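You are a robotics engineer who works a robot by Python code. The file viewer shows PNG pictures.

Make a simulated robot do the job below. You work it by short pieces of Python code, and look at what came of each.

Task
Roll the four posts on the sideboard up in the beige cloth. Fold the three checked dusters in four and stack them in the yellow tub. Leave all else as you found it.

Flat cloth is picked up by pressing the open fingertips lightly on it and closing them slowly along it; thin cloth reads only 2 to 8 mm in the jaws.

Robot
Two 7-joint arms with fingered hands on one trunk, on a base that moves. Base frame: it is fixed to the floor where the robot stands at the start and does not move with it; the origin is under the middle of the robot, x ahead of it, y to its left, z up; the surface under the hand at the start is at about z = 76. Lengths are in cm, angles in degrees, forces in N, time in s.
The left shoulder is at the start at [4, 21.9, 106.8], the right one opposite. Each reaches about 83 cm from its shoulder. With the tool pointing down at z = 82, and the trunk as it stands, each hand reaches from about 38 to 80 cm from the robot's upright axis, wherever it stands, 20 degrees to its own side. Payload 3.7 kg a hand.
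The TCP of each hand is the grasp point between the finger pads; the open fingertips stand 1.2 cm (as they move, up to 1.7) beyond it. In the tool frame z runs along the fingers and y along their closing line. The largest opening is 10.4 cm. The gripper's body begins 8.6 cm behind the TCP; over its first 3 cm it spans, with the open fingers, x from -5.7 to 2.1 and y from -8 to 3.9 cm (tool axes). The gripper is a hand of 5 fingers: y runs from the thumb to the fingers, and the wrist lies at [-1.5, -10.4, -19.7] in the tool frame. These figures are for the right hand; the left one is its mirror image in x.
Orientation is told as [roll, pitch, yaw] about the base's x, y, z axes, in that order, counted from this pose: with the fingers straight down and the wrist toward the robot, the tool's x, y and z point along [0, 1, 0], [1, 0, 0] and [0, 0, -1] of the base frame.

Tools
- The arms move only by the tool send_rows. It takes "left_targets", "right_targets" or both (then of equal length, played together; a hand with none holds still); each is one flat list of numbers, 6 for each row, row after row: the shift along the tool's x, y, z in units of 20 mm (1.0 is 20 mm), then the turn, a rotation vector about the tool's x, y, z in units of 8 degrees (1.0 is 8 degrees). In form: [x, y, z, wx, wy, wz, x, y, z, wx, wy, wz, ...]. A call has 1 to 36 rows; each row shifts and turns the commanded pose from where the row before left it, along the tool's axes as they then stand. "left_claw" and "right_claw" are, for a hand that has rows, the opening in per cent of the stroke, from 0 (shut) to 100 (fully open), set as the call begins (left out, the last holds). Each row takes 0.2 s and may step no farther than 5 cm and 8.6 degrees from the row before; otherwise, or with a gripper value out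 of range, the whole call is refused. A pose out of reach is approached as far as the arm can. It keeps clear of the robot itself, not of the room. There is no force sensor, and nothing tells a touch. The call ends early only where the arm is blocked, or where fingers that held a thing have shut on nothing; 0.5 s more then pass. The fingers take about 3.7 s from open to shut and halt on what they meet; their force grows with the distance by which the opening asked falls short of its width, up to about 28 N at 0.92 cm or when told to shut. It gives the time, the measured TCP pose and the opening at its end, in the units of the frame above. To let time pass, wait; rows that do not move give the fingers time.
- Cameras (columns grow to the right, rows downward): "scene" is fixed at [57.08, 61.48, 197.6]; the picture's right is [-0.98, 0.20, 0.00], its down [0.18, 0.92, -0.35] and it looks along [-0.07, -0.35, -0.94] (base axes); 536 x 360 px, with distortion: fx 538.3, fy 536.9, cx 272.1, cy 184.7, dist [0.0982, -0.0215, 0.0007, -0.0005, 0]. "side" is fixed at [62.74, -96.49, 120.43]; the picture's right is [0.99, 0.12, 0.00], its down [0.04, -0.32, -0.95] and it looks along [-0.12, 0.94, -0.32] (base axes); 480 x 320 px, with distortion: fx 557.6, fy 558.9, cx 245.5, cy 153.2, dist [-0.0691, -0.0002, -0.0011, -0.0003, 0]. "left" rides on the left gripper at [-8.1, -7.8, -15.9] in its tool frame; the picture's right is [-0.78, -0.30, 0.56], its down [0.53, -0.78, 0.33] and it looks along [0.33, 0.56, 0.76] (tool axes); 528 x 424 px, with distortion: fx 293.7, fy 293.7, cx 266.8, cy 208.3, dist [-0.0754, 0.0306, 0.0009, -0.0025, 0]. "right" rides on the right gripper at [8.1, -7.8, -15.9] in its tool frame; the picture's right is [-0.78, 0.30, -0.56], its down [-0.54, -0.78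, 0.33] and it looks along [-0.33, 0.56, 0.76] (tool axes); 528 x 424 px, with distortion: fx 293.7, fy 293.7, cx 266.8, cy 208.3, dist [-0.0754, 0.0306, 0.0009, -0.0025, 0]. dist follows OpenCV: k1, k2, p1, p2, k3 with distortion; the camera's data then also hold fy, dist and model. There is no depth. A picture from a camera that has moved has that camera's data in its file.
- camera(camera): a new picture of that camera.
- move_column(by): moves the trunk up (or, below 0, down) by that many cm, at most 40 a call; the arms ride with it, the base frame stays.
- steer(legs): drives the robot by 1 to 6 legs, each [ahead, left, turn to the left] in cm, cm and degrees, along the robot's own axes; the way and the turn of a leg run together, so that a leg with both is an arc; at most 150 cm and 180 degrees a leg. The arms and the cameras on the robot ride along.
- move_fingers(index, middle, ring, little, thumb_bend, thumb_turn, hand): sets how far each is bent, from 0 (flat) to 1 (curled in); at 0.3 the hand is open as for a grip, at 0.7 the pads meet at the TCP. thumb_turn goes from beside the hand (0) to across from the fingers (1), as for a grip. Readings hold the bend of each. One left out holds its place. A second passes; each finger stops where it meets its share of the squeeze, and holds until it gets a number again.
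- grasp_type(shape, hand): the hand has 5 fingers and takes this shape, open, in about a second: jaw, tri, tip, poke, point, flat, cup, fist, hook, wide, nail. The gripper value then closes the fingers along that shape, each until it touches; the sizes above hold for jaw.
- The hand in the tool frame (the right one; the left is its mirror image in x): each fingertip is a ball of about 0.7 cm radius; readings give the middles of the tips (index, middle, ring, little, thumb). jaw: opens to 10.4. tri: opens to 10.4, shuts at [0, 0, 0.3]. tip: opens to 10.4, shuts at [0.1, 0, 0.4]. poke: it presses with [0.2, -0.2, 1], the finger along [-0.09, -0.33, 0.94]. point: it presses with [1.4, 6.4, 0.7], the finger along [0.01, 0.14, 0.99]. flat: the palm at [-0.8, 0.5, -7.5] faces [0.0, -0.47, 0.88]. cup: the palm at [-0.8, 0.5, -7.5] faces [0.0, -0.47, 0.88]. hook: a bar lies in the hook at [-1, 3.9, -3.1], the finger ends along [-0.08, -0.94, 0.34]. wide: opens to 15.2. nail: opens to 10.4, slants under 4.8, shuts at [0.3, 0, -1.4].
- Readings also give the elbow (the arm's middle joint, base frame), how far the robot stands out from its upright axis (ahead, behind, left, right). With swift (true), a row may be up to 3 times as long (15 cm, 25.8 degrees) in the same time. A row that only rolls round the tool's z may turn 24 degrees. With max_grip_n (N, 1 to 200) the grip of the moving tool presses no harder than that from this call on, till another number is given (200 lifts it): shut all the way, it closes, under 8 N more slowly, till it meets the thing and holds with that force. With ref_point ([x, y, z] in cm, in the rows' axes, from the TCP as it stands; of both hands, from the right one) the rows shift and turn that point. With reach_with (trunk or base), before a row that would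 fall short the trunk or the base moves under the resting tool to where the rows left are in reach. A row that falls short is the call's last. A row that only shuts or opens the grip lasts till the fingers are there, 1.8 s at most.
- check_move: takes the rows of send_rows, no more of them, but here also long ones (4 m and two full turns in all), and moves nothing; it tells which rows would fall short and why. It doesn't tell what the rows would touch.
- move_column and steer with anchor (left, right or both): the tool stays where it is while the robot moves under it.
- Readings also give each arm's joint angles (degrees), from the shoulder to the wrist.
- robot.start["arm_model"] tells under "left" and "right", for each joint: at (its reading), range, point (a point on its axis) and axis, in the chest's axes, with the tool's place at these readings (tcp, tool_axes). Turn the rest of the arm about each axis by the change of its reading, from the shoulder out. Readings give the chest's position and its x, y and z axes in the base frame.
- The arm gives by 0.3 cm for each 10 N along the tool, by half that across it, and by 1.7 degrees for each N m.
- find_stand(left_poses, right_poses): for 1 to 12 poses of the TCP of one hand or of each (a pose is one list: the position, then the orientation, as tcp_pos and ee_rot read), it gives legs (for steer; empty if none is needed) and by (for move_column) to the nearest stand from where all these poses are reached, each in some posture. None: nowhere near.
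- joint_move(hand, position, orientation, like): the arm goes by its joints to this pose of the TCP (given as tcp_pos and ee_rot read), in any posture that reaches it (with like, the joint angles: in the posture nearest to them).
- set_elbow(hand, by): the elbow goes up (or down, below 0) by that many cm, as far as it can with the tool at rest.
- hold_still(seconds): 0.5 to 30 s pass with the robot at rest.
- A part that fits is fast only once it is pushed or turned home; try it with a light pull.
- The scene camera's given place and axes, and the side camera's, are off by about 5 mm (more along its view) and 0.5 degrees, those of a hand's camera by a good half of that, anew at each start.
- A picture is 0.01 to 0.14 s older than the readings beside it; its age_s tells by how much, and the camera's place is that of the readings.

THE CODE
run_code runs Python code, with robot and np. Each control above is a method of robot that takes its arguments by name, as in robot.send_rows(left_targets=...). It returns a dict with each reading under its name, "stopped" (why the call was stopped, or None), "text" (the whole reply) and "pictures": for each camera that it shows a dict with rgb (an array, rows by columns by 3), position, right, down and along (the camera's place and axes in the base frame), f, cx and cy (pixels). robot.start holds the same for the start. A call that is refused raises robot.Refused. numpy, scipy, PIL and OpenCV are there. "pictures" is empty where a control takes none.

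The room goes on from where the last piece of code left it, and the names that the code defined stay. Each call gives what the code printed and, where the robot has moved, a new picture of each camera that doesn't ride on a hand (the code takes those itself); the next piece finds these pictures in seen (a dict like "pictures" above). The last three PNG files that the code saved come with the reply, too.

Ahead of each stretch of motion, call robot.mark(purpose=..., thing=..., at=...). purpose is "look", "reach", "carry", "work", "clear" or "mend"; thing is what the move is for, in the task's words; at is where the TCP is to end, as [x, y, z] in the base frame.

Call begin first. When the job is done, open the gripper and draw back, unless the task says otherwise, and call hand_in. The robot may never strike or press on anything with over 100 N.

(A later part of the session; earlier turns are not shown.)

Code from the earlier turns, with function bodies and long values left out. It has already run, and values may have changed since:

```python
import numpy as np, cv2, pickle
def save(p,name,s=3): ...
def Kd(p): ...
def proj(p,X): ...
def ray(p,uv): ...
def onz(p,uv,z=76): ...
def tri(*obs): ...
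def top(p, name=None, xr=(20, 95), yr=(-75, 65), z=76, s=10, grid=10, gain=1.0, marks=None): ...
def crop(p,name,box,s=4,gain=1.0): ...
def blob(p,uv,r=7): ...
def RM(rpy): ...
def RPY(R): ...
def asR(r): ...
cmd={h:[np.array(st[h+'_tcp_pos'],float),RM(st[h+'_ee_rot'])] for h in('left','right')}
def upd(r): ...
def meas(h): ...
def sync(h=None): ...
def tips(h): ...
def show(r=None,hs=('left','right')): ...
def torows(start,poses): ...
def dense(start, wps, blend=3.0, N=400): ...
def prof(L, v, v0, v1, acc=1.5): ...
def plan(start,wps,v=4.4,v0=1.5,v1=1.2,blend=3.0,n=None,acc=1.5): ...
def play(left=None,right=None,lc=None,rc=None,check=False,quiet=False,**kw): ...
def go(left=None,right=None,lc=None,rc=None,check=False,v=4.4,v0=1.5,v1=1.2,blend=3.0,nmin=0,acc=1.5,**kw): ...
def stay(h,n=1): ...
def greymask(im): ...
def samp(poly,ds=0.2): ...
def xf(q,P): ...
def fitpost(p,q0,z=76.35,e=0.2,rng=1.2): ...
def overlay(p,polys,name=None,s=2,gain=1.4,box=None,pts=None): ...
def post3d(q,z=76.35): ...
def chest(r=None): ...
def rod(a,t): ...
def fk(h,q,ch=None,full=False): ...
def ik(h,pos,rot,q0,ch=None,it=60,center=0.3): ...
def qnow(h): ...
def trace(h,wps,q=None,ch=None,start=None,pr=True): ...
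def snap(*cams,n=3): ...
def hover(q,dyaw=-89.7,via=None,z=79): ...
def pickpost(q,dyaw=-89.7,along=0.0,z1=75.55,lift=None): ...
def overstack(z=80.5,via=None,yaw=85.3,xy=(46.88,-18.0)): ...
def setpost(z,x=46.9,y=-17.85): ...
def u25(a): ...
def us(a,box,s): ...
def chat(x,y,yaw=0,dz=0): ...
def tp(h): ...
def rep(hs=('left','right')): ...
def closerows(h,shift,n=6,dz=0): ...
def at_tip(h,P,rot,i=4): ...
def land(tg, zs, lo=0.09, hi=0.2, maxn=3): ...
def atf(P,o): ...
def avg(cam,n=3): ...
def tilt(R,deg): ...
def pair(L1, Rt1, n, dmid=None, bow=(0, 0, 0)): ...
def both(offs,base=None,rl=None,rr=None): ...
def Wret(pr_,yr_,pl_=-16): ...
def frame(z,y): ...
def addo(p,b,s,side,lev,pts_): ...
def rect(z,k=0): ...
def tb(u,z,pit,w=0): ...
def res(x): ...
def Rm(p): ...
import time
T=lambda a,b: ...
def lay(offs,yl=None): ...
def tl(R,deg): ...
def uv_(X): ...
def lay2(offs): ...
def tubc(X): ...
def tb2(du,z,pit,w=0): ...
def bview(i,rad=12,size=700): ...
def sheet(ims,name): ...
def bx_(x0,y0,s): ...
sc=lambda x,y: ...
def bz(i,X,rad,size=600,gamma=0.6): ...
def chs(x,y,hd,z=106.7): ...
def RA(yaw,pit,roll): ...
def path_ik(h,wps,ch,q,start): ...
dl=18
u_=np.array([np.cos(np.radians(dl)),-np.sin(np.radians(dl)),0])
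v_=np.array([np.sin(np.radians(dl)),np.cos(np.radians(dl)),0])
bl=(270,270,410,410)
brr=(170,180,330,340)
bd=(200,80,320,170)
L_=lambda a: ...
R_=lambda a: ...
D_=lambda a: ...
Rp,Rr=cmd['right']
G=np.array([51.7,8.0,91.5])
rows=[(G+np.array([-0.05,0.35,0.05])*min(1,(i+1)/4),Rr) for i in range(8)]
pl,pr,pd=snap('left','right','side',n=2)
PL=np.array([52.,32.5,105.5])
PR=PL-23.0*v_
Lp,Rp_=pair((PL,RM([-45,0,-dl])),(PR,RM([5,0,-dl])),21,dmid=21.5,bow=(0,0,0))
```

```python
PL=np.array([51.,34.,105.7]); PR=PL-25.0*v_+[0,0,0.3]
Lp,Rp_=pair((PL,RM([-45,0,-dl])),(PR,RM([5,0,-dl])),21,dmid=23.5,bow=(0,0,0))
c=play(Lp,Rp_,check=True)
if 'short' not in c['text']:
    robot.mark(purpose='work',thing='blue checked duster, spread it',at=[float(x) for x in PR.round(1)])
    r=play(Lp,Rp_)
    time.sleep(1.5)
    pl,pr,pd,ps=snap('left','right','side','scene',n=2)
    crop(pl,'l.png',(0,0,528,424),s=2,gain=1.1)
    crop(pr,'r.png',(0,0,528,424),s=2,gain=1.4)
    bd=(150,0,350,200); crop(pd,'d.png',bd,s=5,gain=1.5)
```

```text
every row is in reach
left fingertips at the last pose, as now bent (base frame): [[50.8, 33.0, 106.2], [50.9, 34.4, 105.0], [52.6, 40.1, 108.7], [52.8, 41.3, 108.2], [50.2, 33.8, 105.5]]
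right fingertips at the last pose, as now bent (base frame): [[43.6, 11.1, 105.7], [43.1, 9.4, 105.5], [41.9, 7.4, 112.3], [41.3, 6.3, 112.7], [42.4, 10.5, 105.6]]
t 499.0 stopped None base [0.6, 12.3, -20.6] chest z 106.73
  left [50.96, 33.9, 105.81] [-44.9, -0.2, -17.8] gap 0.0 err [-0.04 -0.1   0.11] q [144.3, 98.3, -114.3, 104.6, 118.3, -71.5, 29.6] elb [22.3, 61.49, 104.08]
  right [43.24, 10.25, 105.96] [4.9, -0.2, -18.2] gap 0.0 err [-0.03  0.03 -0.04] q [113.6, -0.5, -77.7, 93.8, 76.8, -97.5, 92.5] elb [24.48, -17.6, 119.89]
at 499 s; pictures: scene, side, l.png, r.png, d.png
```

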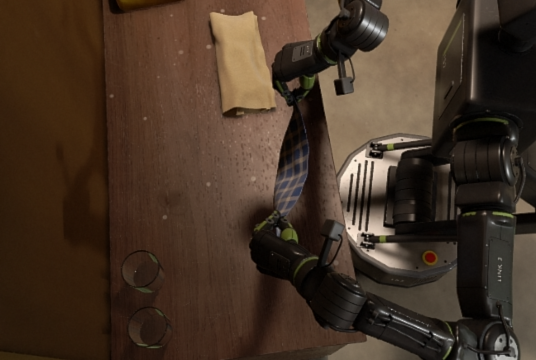

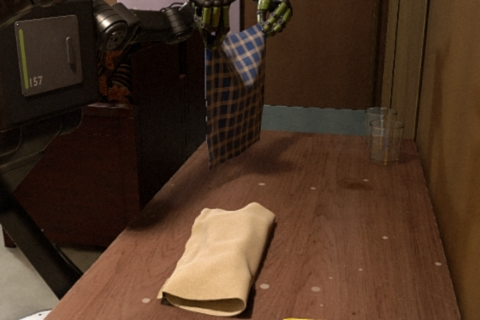

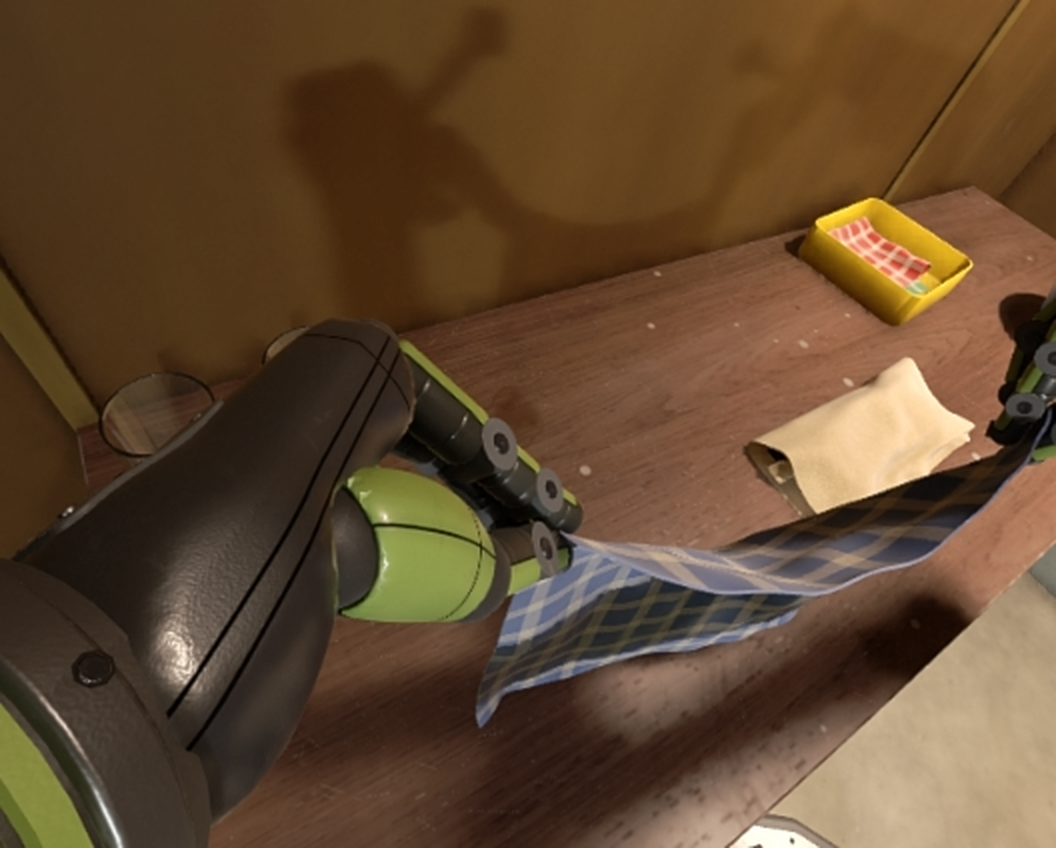

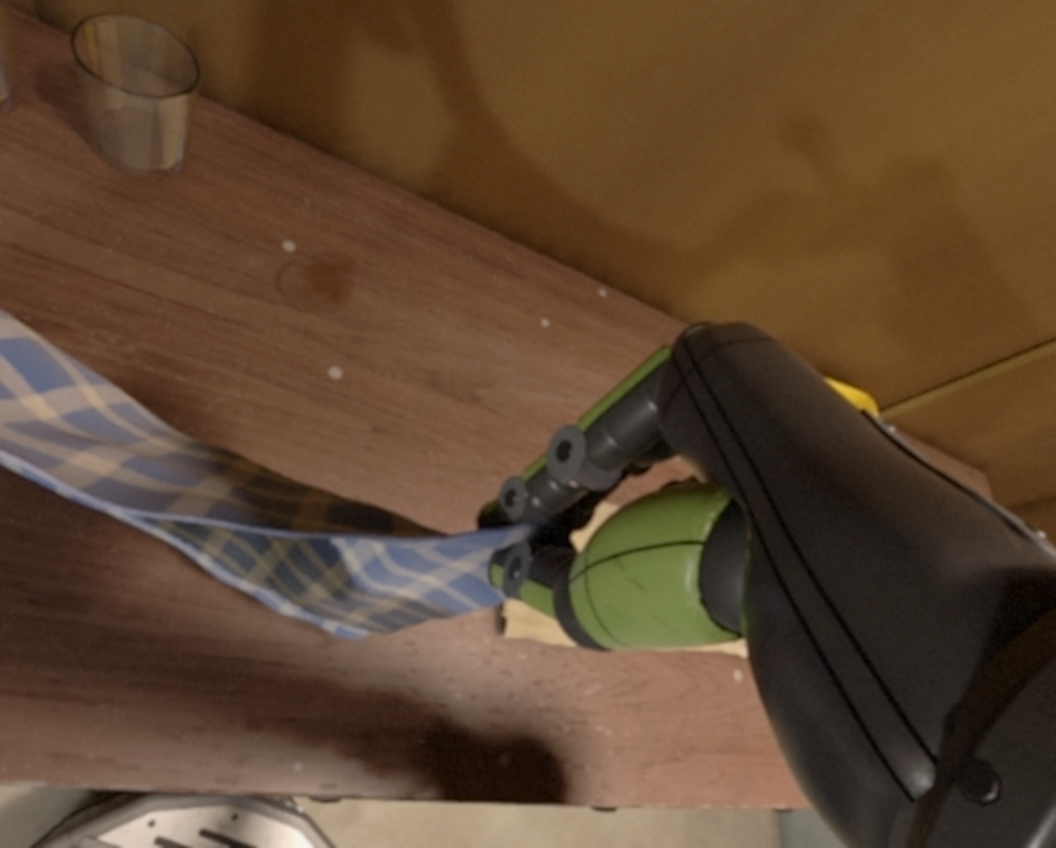

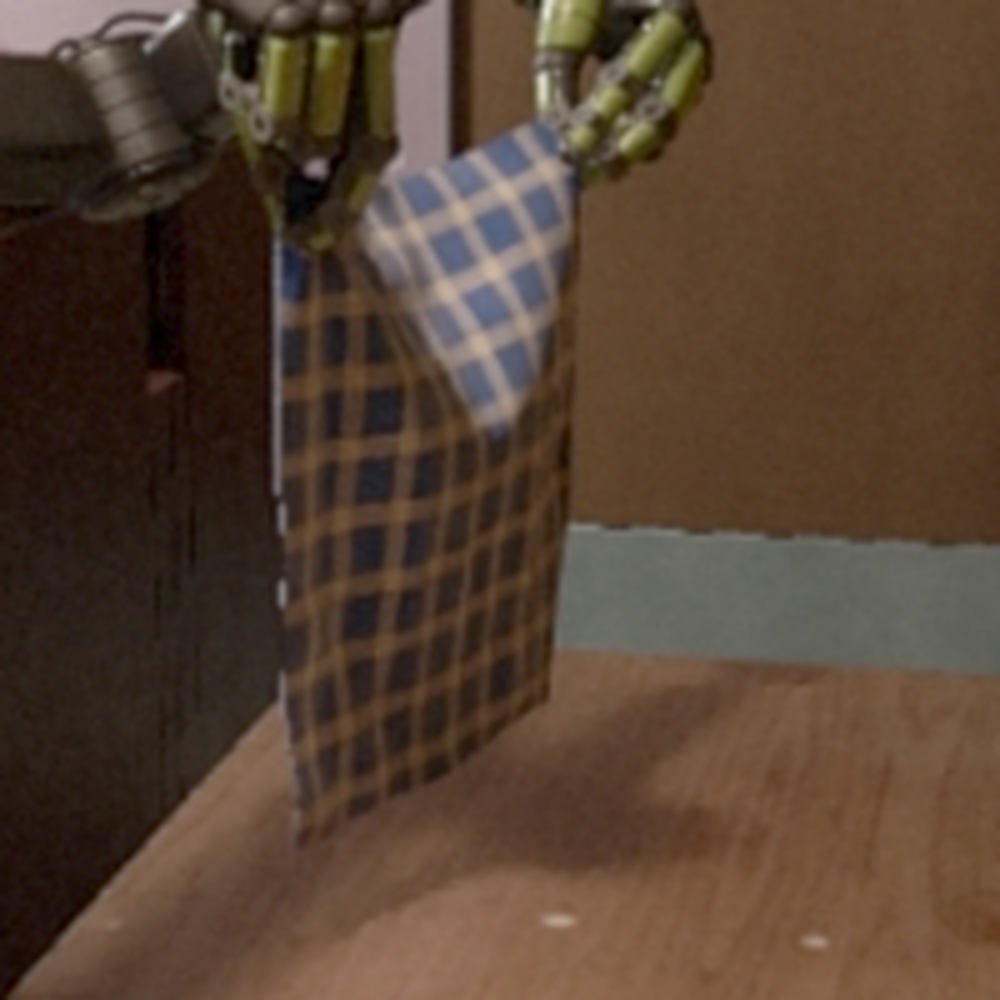

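```python
pl,pr,pd,ps=snap('left','right','side','scene',n=4)
h2=lambda a:np.array(a)/2-0.25
Bc_=tri((pl,h2((482,726))),(pd,us((548,698),bd,5))); Cc_=tri((pr,h2((352,638))),(pd,us((297,850),bd,5)))
print(Bc_,Cc_)
for X in (Bc_[0],Cc_[0],PR): print('u,v',((X-PL)@u_).round(1),((X-PL)@v_).round(1))
# top edge points from the left camera, at guessed heights
for z in (106,107):
    pts=[onz(pl,h2(a),z) for a in [(575,538),(640,570),(700,591),(780,598),(860,580),(930,555),(990,500),(1035,450)]]
    print(z,[(((X-PL)@u_).round(1),((X-PL)@v_).round(1)) for X in pts], sum(np.linalg.norm(a-b) for a,b in zip(pts,pts[1:])).round(1))
crop(pl,'l.png',(220,230,340,370),s=7,gain=1.3)
crop(pd,'d.png',(235,5,295,55),s=14,gain=1.6)
crop(ps,'s.png',(255,80,335,240),s=6,gain=1.6)
```

```text
(array([49.69, 34.07, 79.37]), [0.04, 0.04]) (array([42.08,  9.58, 80.15]), [0.25, 0.25])
u,v -1.3 -0.3
u,v -0.9 -26.0
u,v 0.0 -25.0
106 [(np.float64(-0.8), np.float64(-1.2)), (np.float64(-2.3), np.float64(-2.8)), (np.float64(-3.5), np.float64(-4.5)), (np.float64(-4.4), np.float64(-7.1)), (np.float64(-4.6), np.float64(-10.4)), (np.float64(-4.5), np.float64(-13.9)), (np.float64(-3.2), np.float64(-18.6)), (np.float64(-1.6), np.float64(-23.4))] 23.8
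107 [(np.float64(-1.2), np.float64(-0.8)), (np.float64(-2.7), np.float64(-2.4)), (np.float64(-3.7), np.float64(-3.9)), (np.float64(-4.6), np.float64(-6.4)), (np.float64(-4.8), np.float64(-9.5)), (np.float64(-4.7), np.float64(-12.8)), (np.float64(-3.5), np.float64(-17.2)), (np.float64(-2.0), np.float64(-21.6))] 22.4
at 499 s; pictures: l.png, d.png, s.png
```

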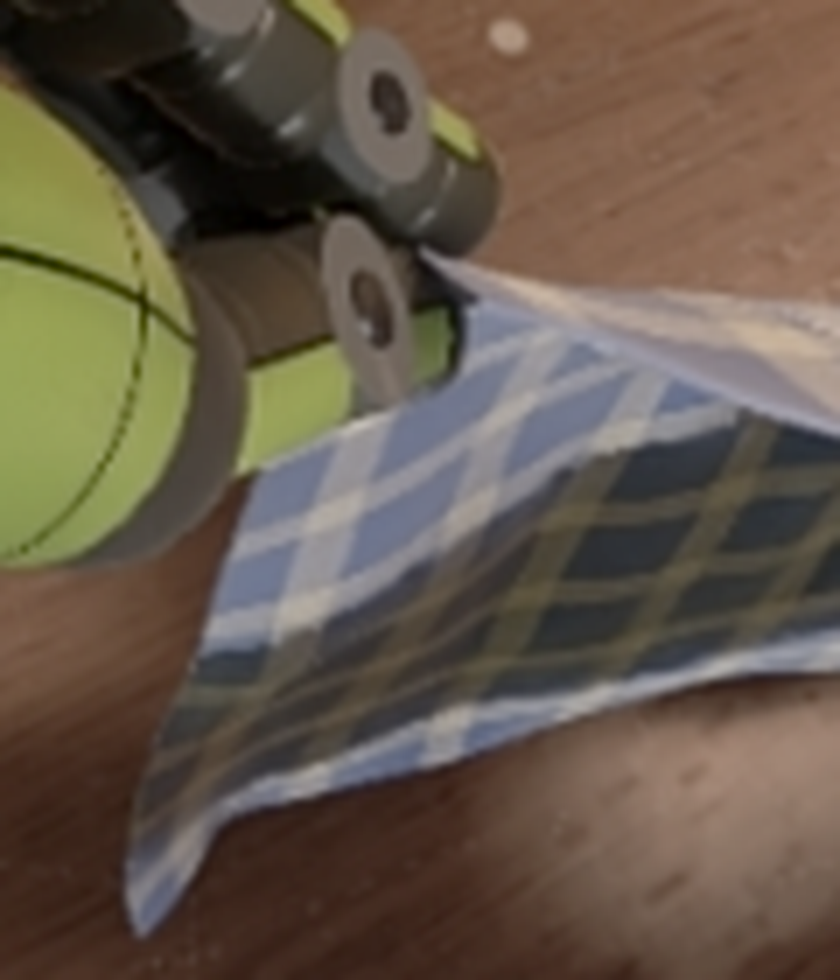

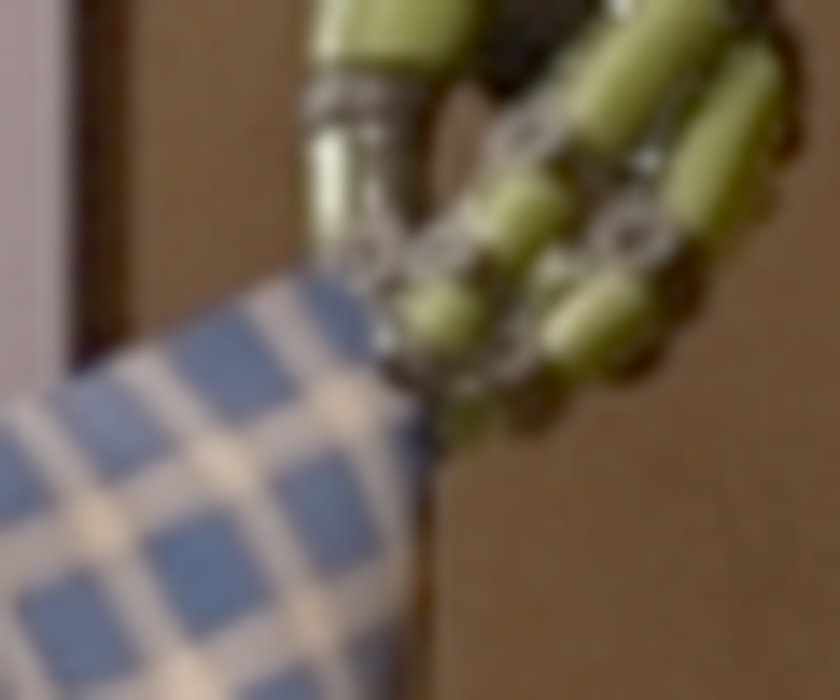

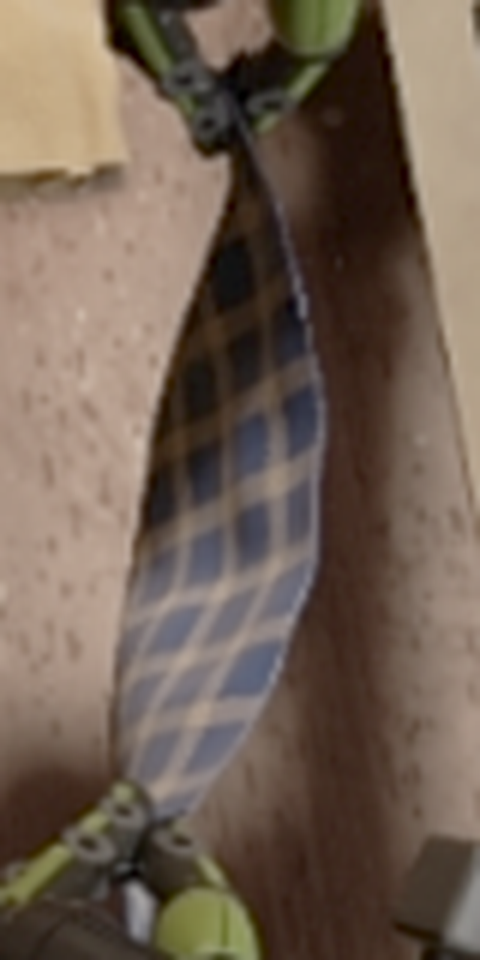

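```python
LRot,RRot=cmd['left'][1].copy(),cmd['right'][1].copy()
offs=[(-0.1,103.1),(4.7,99.0),(9.7,94.8),(14.6,90.5)]
Lw=[(np.r_[(PL+u*u_)[:2],z+0.2],LRot) for u,z in offs]
Rw=[(np.r_[(PR+u*u_-0.15*(i+1)*v_)[:2],z],RRot) for i,(u,z) in enumerate(offs)]
c=go(left=Lw,right=Rw,v=2,check=True,blend=2)
if 'short' not in c['text']:
    robot.mark(purpose='work',thing='blue checked duster, first fold',at=[float(x) for x in Rw[-1][0].round(1)])
    r=go(left=Lw,right=Rw,v=2,blend=2)
    pl,pr,pd,ps=snap('left','right','side','scene',n=3)
    top(ps,'t.png',xr=(30,70),yr=(0,45),z=76.5,s=22,grid=5,gain=1.3)
    crop(pl,'l.png',(0,0,528,424),s=2,gain=1.2)
    crop(pd,'d.png',(170,60,350,200),s=6,gain=1.4)
```

```text
every row is in reach
left fingertips at the last pose, as now bent (base frame): [[64.7, 28.5, 91.2], [64.9, 29.9, 90.0], [66.5, 35.6, 93.8], [66.7, 36.8, 93.2], [64.2, 29.4, 90.6]]
right fingertips at the last pose, as now bent (base frame): [[57.3, 6.0, 90.2], [56.7, 4.3, 90.0], [55.5, 2.2, 96.8], [55.0, 1.2, 97.2], [56.1, 5.4, 90.1]]
t 502.4 stopped None base [0.6, 12.3, -20.6] chest z 106.72
  left [64.89, 29.37, 90.84] [-45.1, -0.2, -18.1] gap 0.0 err [ 0.   -0.12  0.14] q [108.1, 74.4, -119.3, 78.7, 146.9, -42.1, -6.4] elb [32.0, 56.19, 109.01]
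  right [56.88, 5.07, 90.44] [5.0, 0.1, -17.7] gap 0.0 err [-0.09 -0.07 -0.06] q [95.9, -1.7, -91.7, 73.8, 61.4, -75.5, 79.0] elb [27.19, -17.81, 110.01]
at 503 s; pictures: scene, side, t.png, l.png, d.png
```

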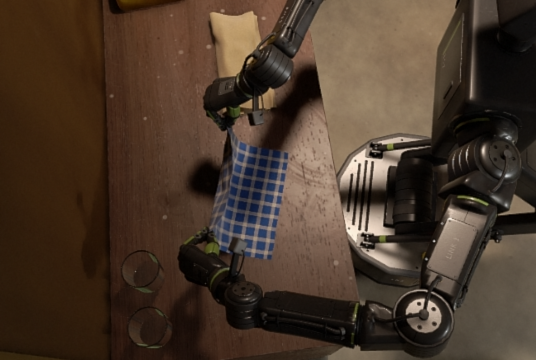

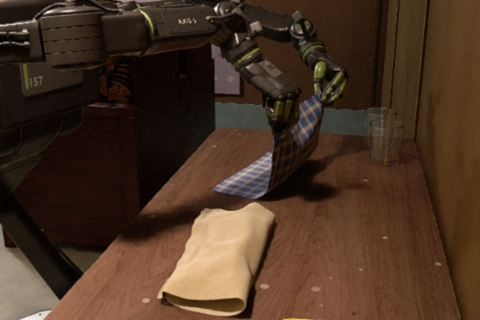

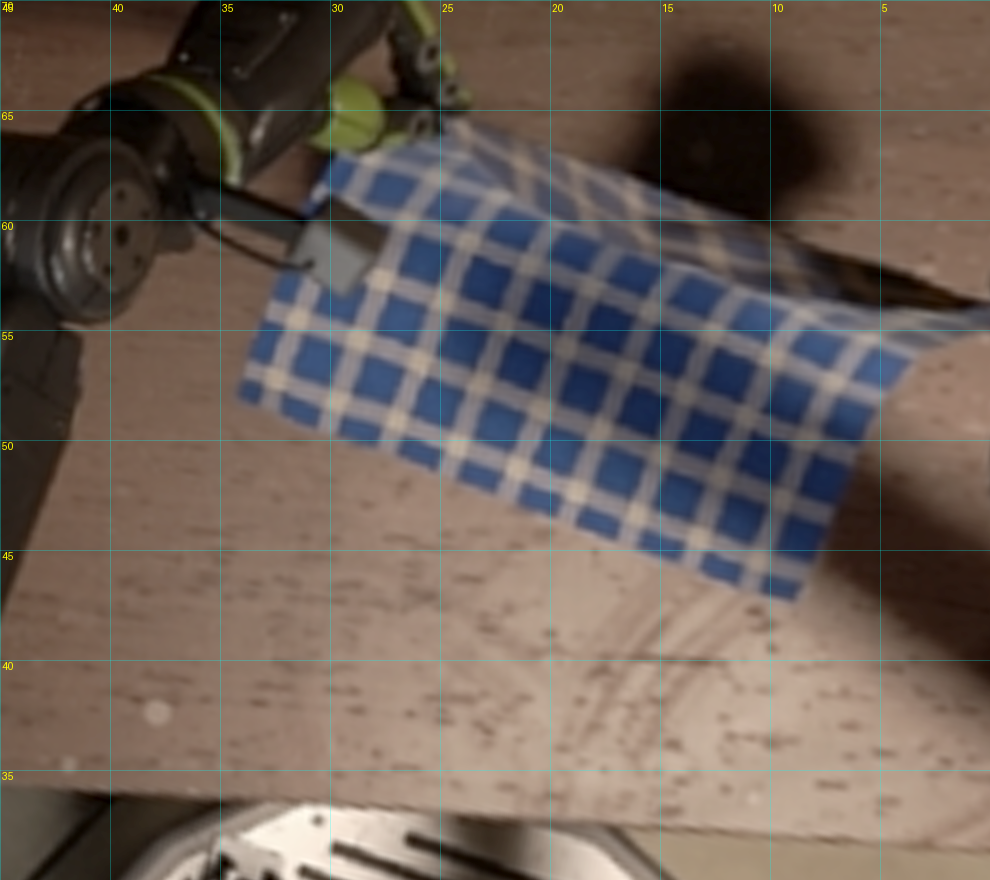

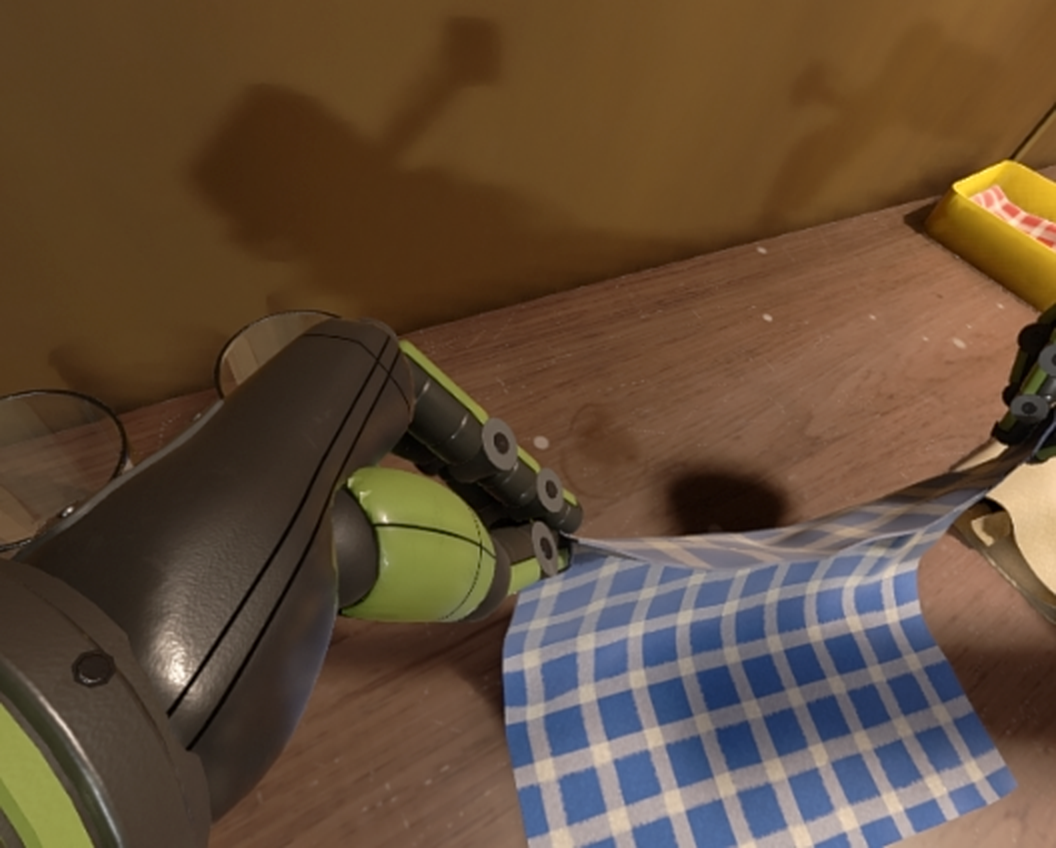

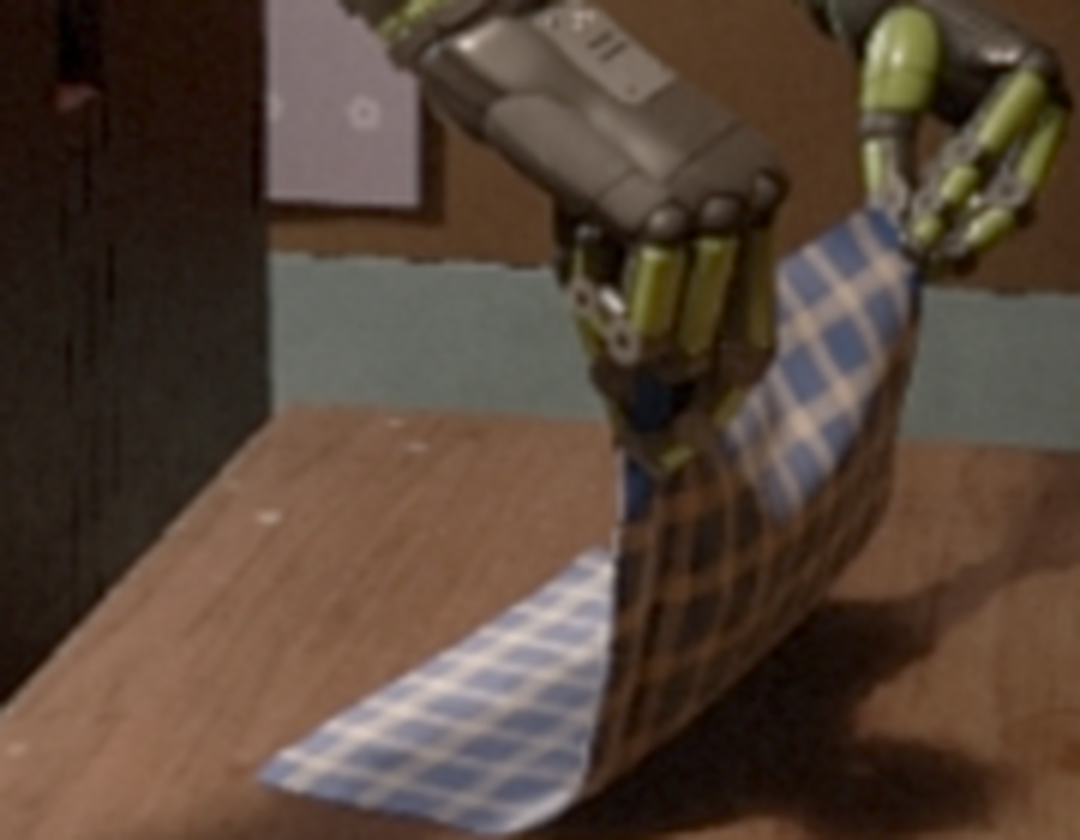

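```python
Qn=np.array([51.8,34.3,0]); Pn=np.array([42.7,8.85,0])
v2=(Qn-Pn)/np.linalg.norm(Qn-Pn); u2=np.array([v2[1],-v2[0],0]); d2=np.degrees(np.arctan2(v2[0],v2[1])); print(d2)
print('left cam right corner',uv_(onz(pl,h2((1017,787)),76.5)))
FR=Pn+1.6*v2+3.3*u2; FL=Pn+27.15*v2+2.8*u2
offs=[(10.2,87.6,-2,-44),(8,85.3,-4,-43),(4.3,81.9,-8,-41),(1.8,79.6,-11,-39),(0,78.4,-12,-38)]
Lw=[(FL+u*u2+[0,0,z+0.2],tl(RM([rl,0,-d2]),p)) for u,z,p,rl in offs]
Rw=[(FR+u*u2+[0,0,z],tl(RM([5,0,-d2]),p)) for u,z,p,rl in offs]
c=go(left=Lw,right=Rw,v=2,check=True,blend=1.5)
trace('left',Lw[-1:]);trace('right',Rw[-1:])
if 'short' not in c['text']:
    robot.mark(purpose='work',thing='blue checked duster, first fold',at=[float(x) for x in Rw[-1][0].round(1)])
    r=go(left=Lw,right=Rw,v=2,blend=1.5,v1=0.8)
    pl,pr,pd,ps=snap('left','right','side','scene',n=3)
    bl=(200,130,528,424); brr=(0,100,400,424)
    crop(pl,'l.png',bl,s=3,gain=1.3)
    crop(pr,'r.png',brr,s=3,gain=1.4)
    top(ps,'t.png',xr=(35,70),yr=(0,45),z=76.8,s=22,grid=5,gain=1.3)
```

```text
19.675213720889793
left cam right corner [0.4 0.8]
every row is in reach
left fingertips at the last pose, as now bent (base frame): [[54.3, 32.5, 79.0], [54.7, 33.9, 77.9], [55.5, 39.5, 82.2], [55.8, 40.6, 81.8], [53.9, 33.4, 78.3]]
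right fingertips at the last pose, as now bent (base frame): [[46.8, 10.1, 78.1], [46.2, 8.4, 77.9], [43.6, 6.8, 84.5], [42.9, 5.8, 84.8], [45.6, 9.5, 77.8]]
left [54.5 33.5 78.6] [-38. -12. -20.] q [  81.   92. -112.  100.  163.  -21.  -55.] err 3.2 elb [ 24.  61. 106.] wr [47. 51. 91.]
right [46.3  9.2 78.4] [  5. -12. -20.] q [ 71.  -1. -94. 100.  21. -94. 101.] err 0.0 elb [ 26. -18.  96.] wr [32. 11. 95.]
t 505.4 stopped None base [0.6, 12.3, -20.6] chest z 106.66
  left [54.56, 33.42, 78.68] [-37.8, -11.8, -19.9] gap 0.0 err [ 0.08 -0.05  0.08] q [105.0, 93.2, -134.2, 100.5, 164.2, -21.2, -49.3] elb [23.2, 61.21, 105.29]
  right [46.28, 9.24, 78.44] [5.0, -11.8, -19.6] gap 0.0 err [-0.07 -0.01  0.04] q [77.4, -1.3, -99.9, 101.0, 27.2, -91.5, 107.0] elb [26.5, -17.89, 99.51]
at 505 s; pictures: scene, side, l.png, r.png, t.png
```

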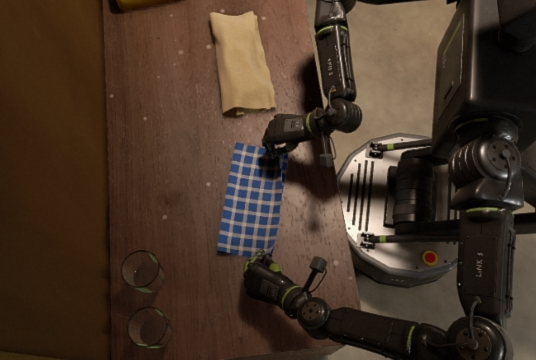

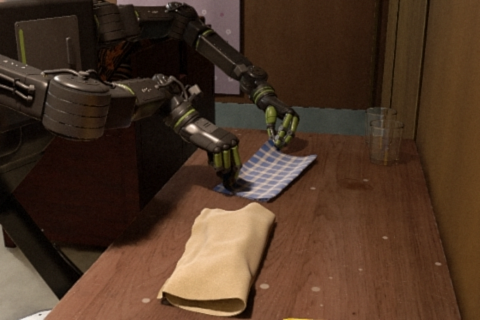

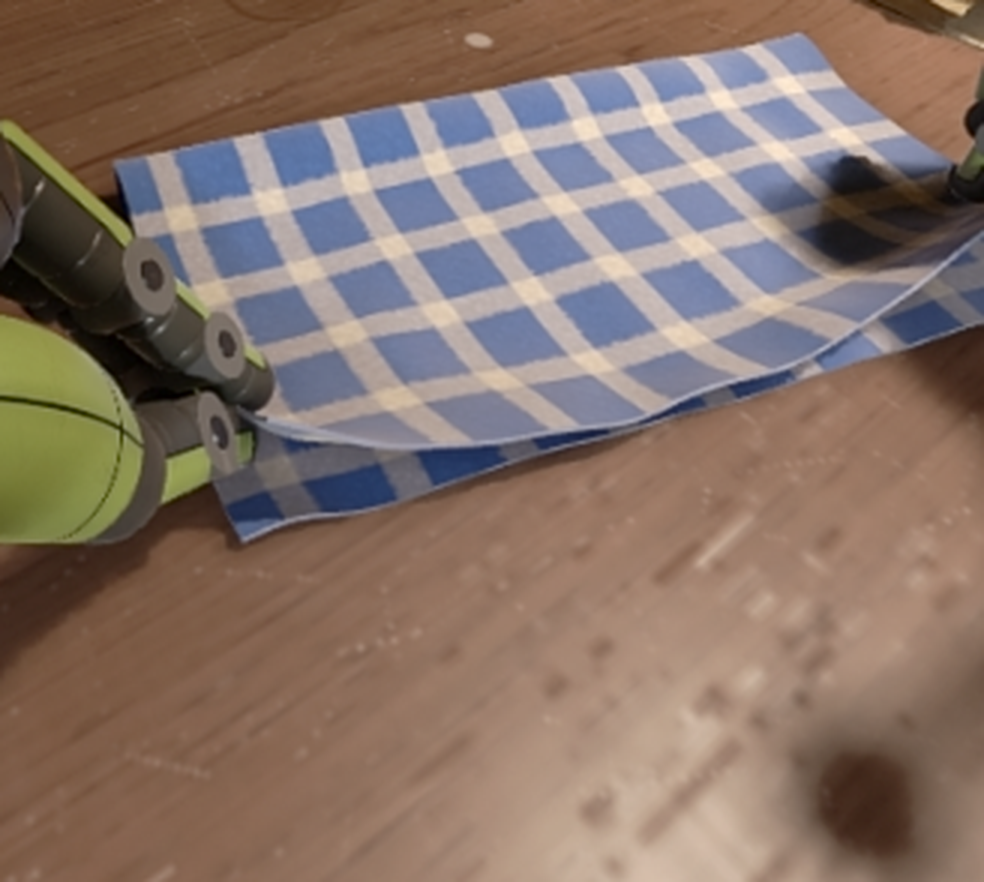

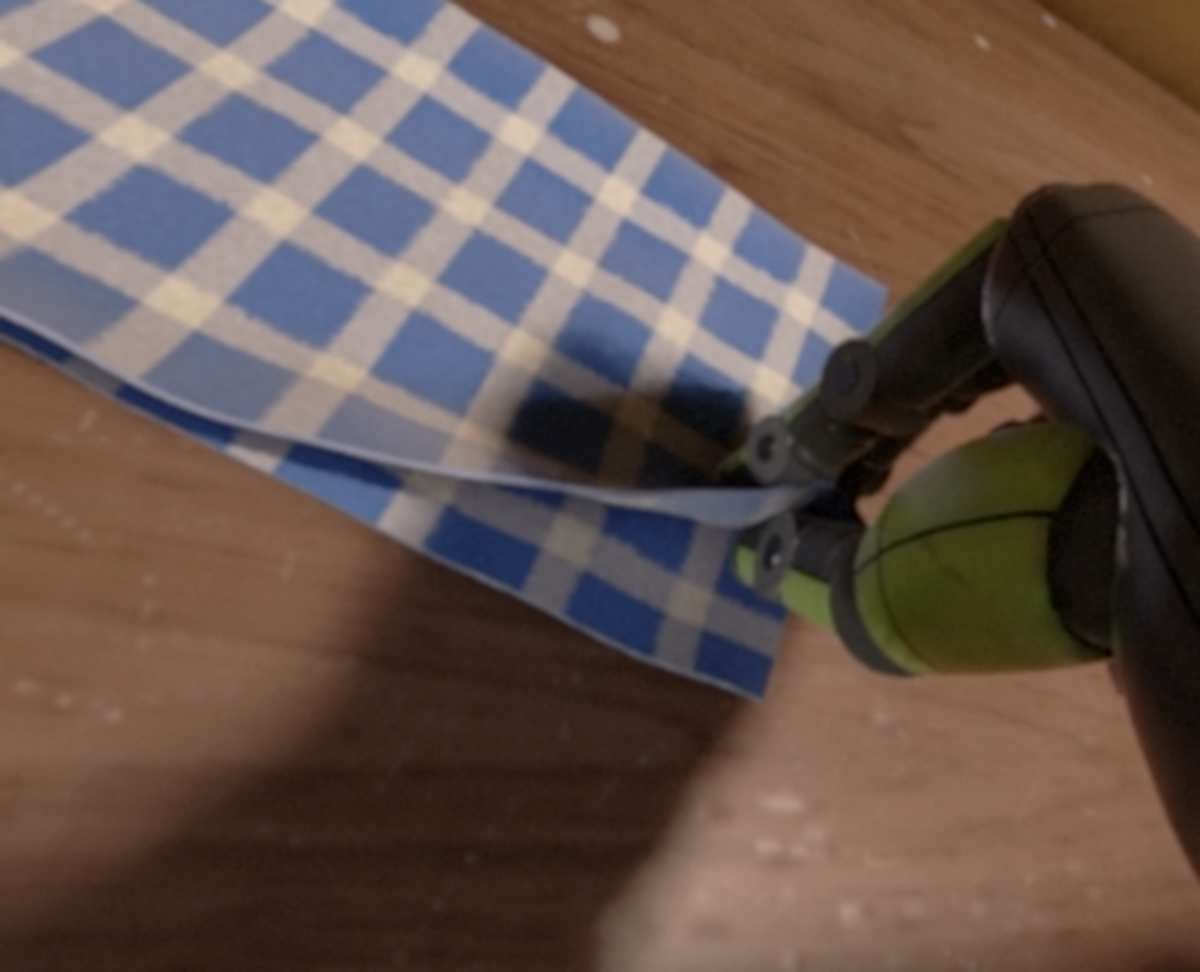

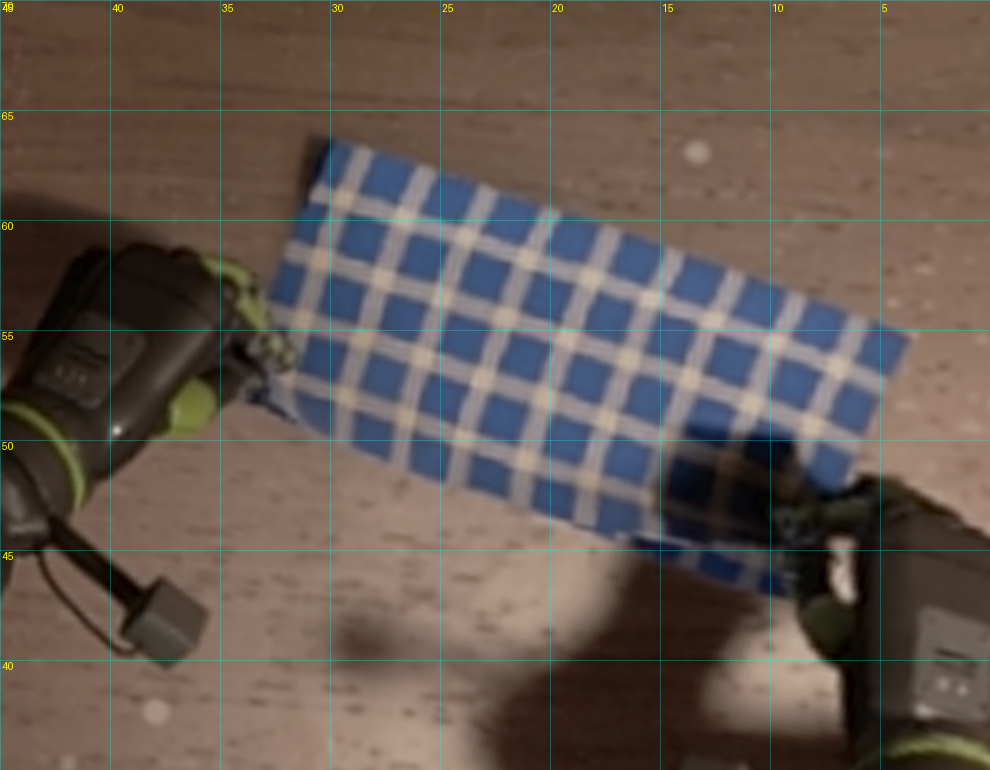

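```python
Lc,Lr=cmd['left']; Rc,Rr=cmd['right']
C=Pn+6.4*u2+13.5*v2
Lw=[(Lc+[0,0,3]+2.8*v2,Lr),(np.array([48,42,97.]),RM([-15,-5,-22]))]
Rw=[(Rc+[0,0,4]+0.5*u2,Rr),(np.array([50,11,86.5]),RM([3,-5,12])),(np.r_[C[:2],85],RM([0,0,90-d2]))]
c=go(left=Lw,right=Rw+[(np.r_[C[:2],77],RM([0,-0.8,90-d2]))],check=True,blend=2)
trace('right',Rw[-1:])
if 'short' not in c['text']:
    robot.mark(purpose='clear',thing='blue checked duster, first fold',at=[float(x) for x in (Rc+[0,0,4]).round(1)])
    r=play(stay('left',6),stay('right',6),lc=34,rc=34)
    robot.mark(purpose='reach',thing='blue checked duster, second fold',at=[float(C[0]),float(C[1]),77.1])
    r=go(left=Lw,right=Rw,blend=2,v0=1.0,rc=62)
    pr,pd,ps=snap('right','side','scene',n=3)
    crop(pr,'r.png',(0,0,528,424),s=2,gain=1.3)
    crop(pd,'d.png',(190,110,340,210),s=7,gain=1.4)
    top(ps,'t.png',xr=(35,70),yr=(0,45),z=76.8,s=22,grid=5,gain=1.3)
```

```text
every row is in reach
left fingertips at the last pose, as now bent (base frame): [[47.8, 41.0, 97.0], [48.2, 42.7, 96.6], [48.7, 46.0, 102.8], [49.0, 47.3, 102.9], [47.4, 42.1, 96.7]]
right fingertips at the last pose, as now bent (base frame): [[52.3, 19.8, 76.6], [54.0, 19.2, 76.6], [55.5, 18.0, 83.6], [56.4, 17.4, 84.1], [52.9, 18.6, 76.6]]
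right [53.3 19.4 85. ] [ 0.  0. 70.] q [ 81. -17. -77.  47.  92. -63. -32.] err 0.0 elb [ 28.  -9. 103.] wr [ 51.   9. 105.]
t 507.6 stopped None base [0.6, 12.3, -20.6] chest z 106.66
  left [54.56, 33.42, 78.69] [-37.9, -11.8, -19.9] gap 3.67 err [ 0.08 -0.05  0.09] q [104.9, 93.2, -134.1, 100.4, 164.2, -21.2, -49.3] elb [23.2, 61.21, 105.29]
  right [46.28, 9.25, 78.45] [5.0, -11.8, -19.6] gap 3.58 err [-0.07  0.    0.05] q [77.4, -1.3, -99.9, 101.0, 27.2, -91.5, 107.0] elb [26.5, -17.89, 99.51]
t 511.4 stopped None base [0.6, 12.3, -20.6] chest z 106.71
  left [48.05, 41.87, 97.21] [-14.9, -5.1, -22.0] gap 3.7 err [ 0.05 -0.13  0.21] q [98.2, 111.5, -78.7, 117.8, 105.1, -64.6, 9.3] elb [13.6, 63.2, 105.81]
  right [53.15, 19.34, 85.02] [0.1, -0.2, 70.2] gap 6.29 err [-0.12 -0.07  0.02] q [84.6, -15.7, -84.4, 49.1, 99.8, -58.9, -31.3] elb [28.4, -10.19, 104.12]
at 511 s; pictures: scene, side, r.png, d.png, t.png
```

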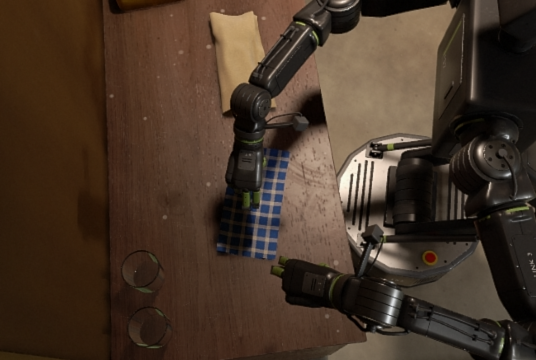

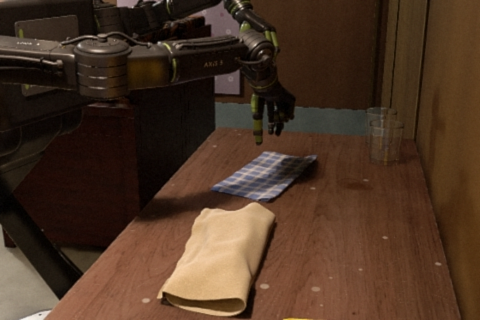

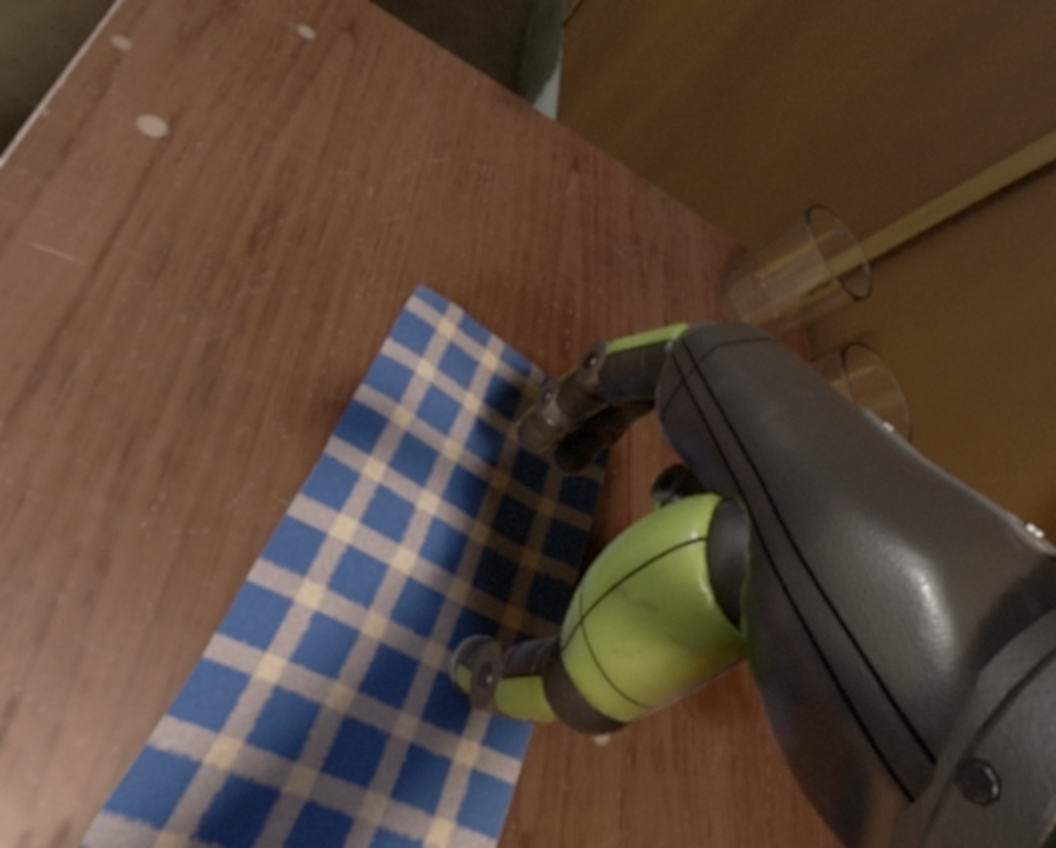

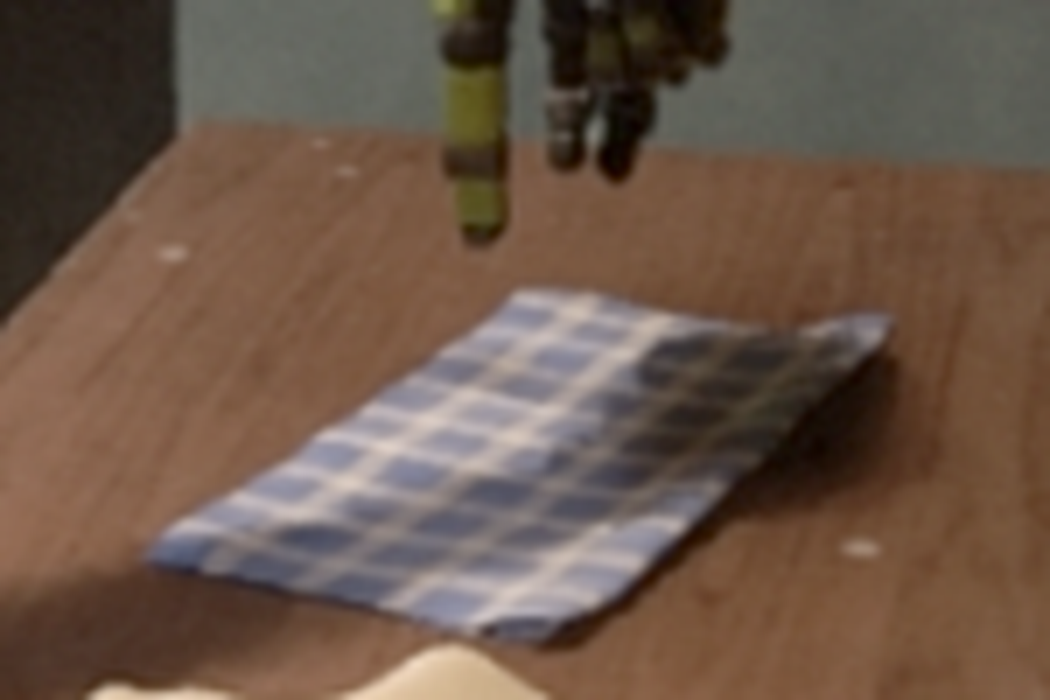

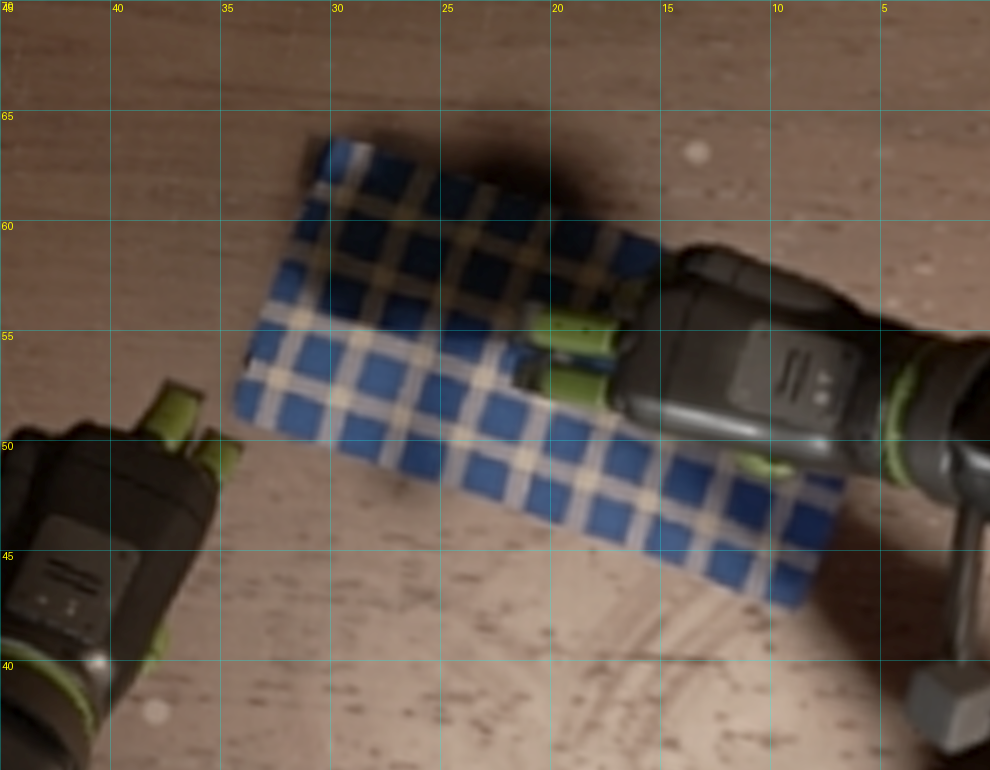

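```python
for a in [(420,286),(445,330),(343,528),(405,557),(218,755),(85,840),(290,510),(520,775)]:
    print(a,uv_(onz(pr,h2(a),76.8)))
v5=uv_(onz(pr,h2((405,557)),76.8))[1]; un=uv_(onz(pr,h2((290,510)),76.8))[0]
print(v5,un)
C=Pn+(un+6.6)*u2+(v5-0.45)*v2
RR=RM([0,-0.8,90-d2])
if abs(v5-14)<1 and abs(un)<1.2:
    robot.mark(purpose='reach',thing='blue checked duster, second fold',at=[float(C[0]),float(C[1]),77.1])
    land({'right':(C[:2],RR)},{'right':77.1})
    rep(('right',))
```

```text
(420, 286) [-0.1 26.8]
(445, 330) [ 2.1 25.3]
(343, 528) [ 2.4 13.5]
(405, 557) [ 5.3 13.7]
(218, 755) [2.2 4.6]
(85, 840) [-0.   1.6]
(290, 510) [ 0.2 13.1]
(520, 775) [14.   7.6]
13.7 0.2
right z 77.10 preload -0.02 tips z [76.71 76.74 76.69]
right z 77.05 preload 0.13 tips z [76.67 76.74 76.63]
    right tips [[1.0, 3.93, 0.43], [-0.92, 3.89, 0.36], [0.02, -3.94, 0.37]] world z [76.67 76.74 76.63]
at 514 s; pictures: scene, side
```

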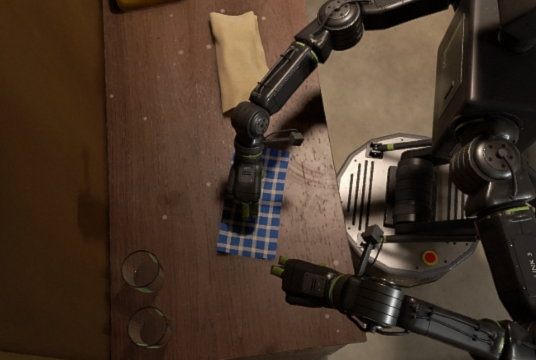

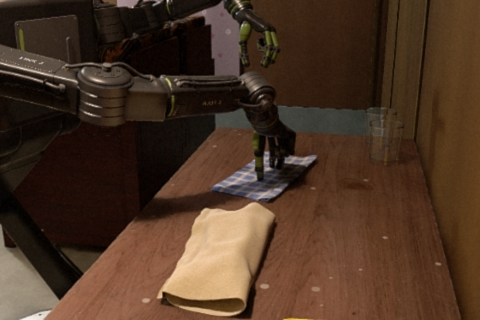

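```python
p0,R0_=cmd['right']
rows=[(p0+[0,0,0.02*min(1,(i+1)/8)],R0_) for i in range(13)]
robot.mark(purpose='work',thing='blue checked duster, second fold',at=[float(x) for x in p0.round(1)])
r=play(None,rows,rc=0,max_grip_n=12)
rep(('right',))
pr,pd,ps=snap('right','side','scene',n=2)
crop(pr,'r.png',(0,0,528,424),s=2,gain=1.3)
crop(pd,'d.png',(190,110,340,210),s=7,gain=1.4)
top(ps,'t.png',xr=(35,70),yr=(0,45),z=76.8,s=22,grid=5,gain=1.3)
```

```text
t 519.6 stopped None base [0.6, 12.3, -20.6] chest z 106.71
  right [53.52, 19.01, 77.08] [0.1, -0.5, 70.1] gap 0.0 err [-0.04 -0.03  0.16] q [75.5, -17.3, -85.6, 43.2, 96.4, -54.3, -38.1] elb [27.6, -8.99, 99.51]
    right tips [[0.8, -0.19, 0.24], [-0.73, -0.18, 0.3], [0.1, -1.76, 0.31]] world z [76.84 76.78 76.75]
at 520 s; pictures: scene, side, r.png, d.png, t.png
```

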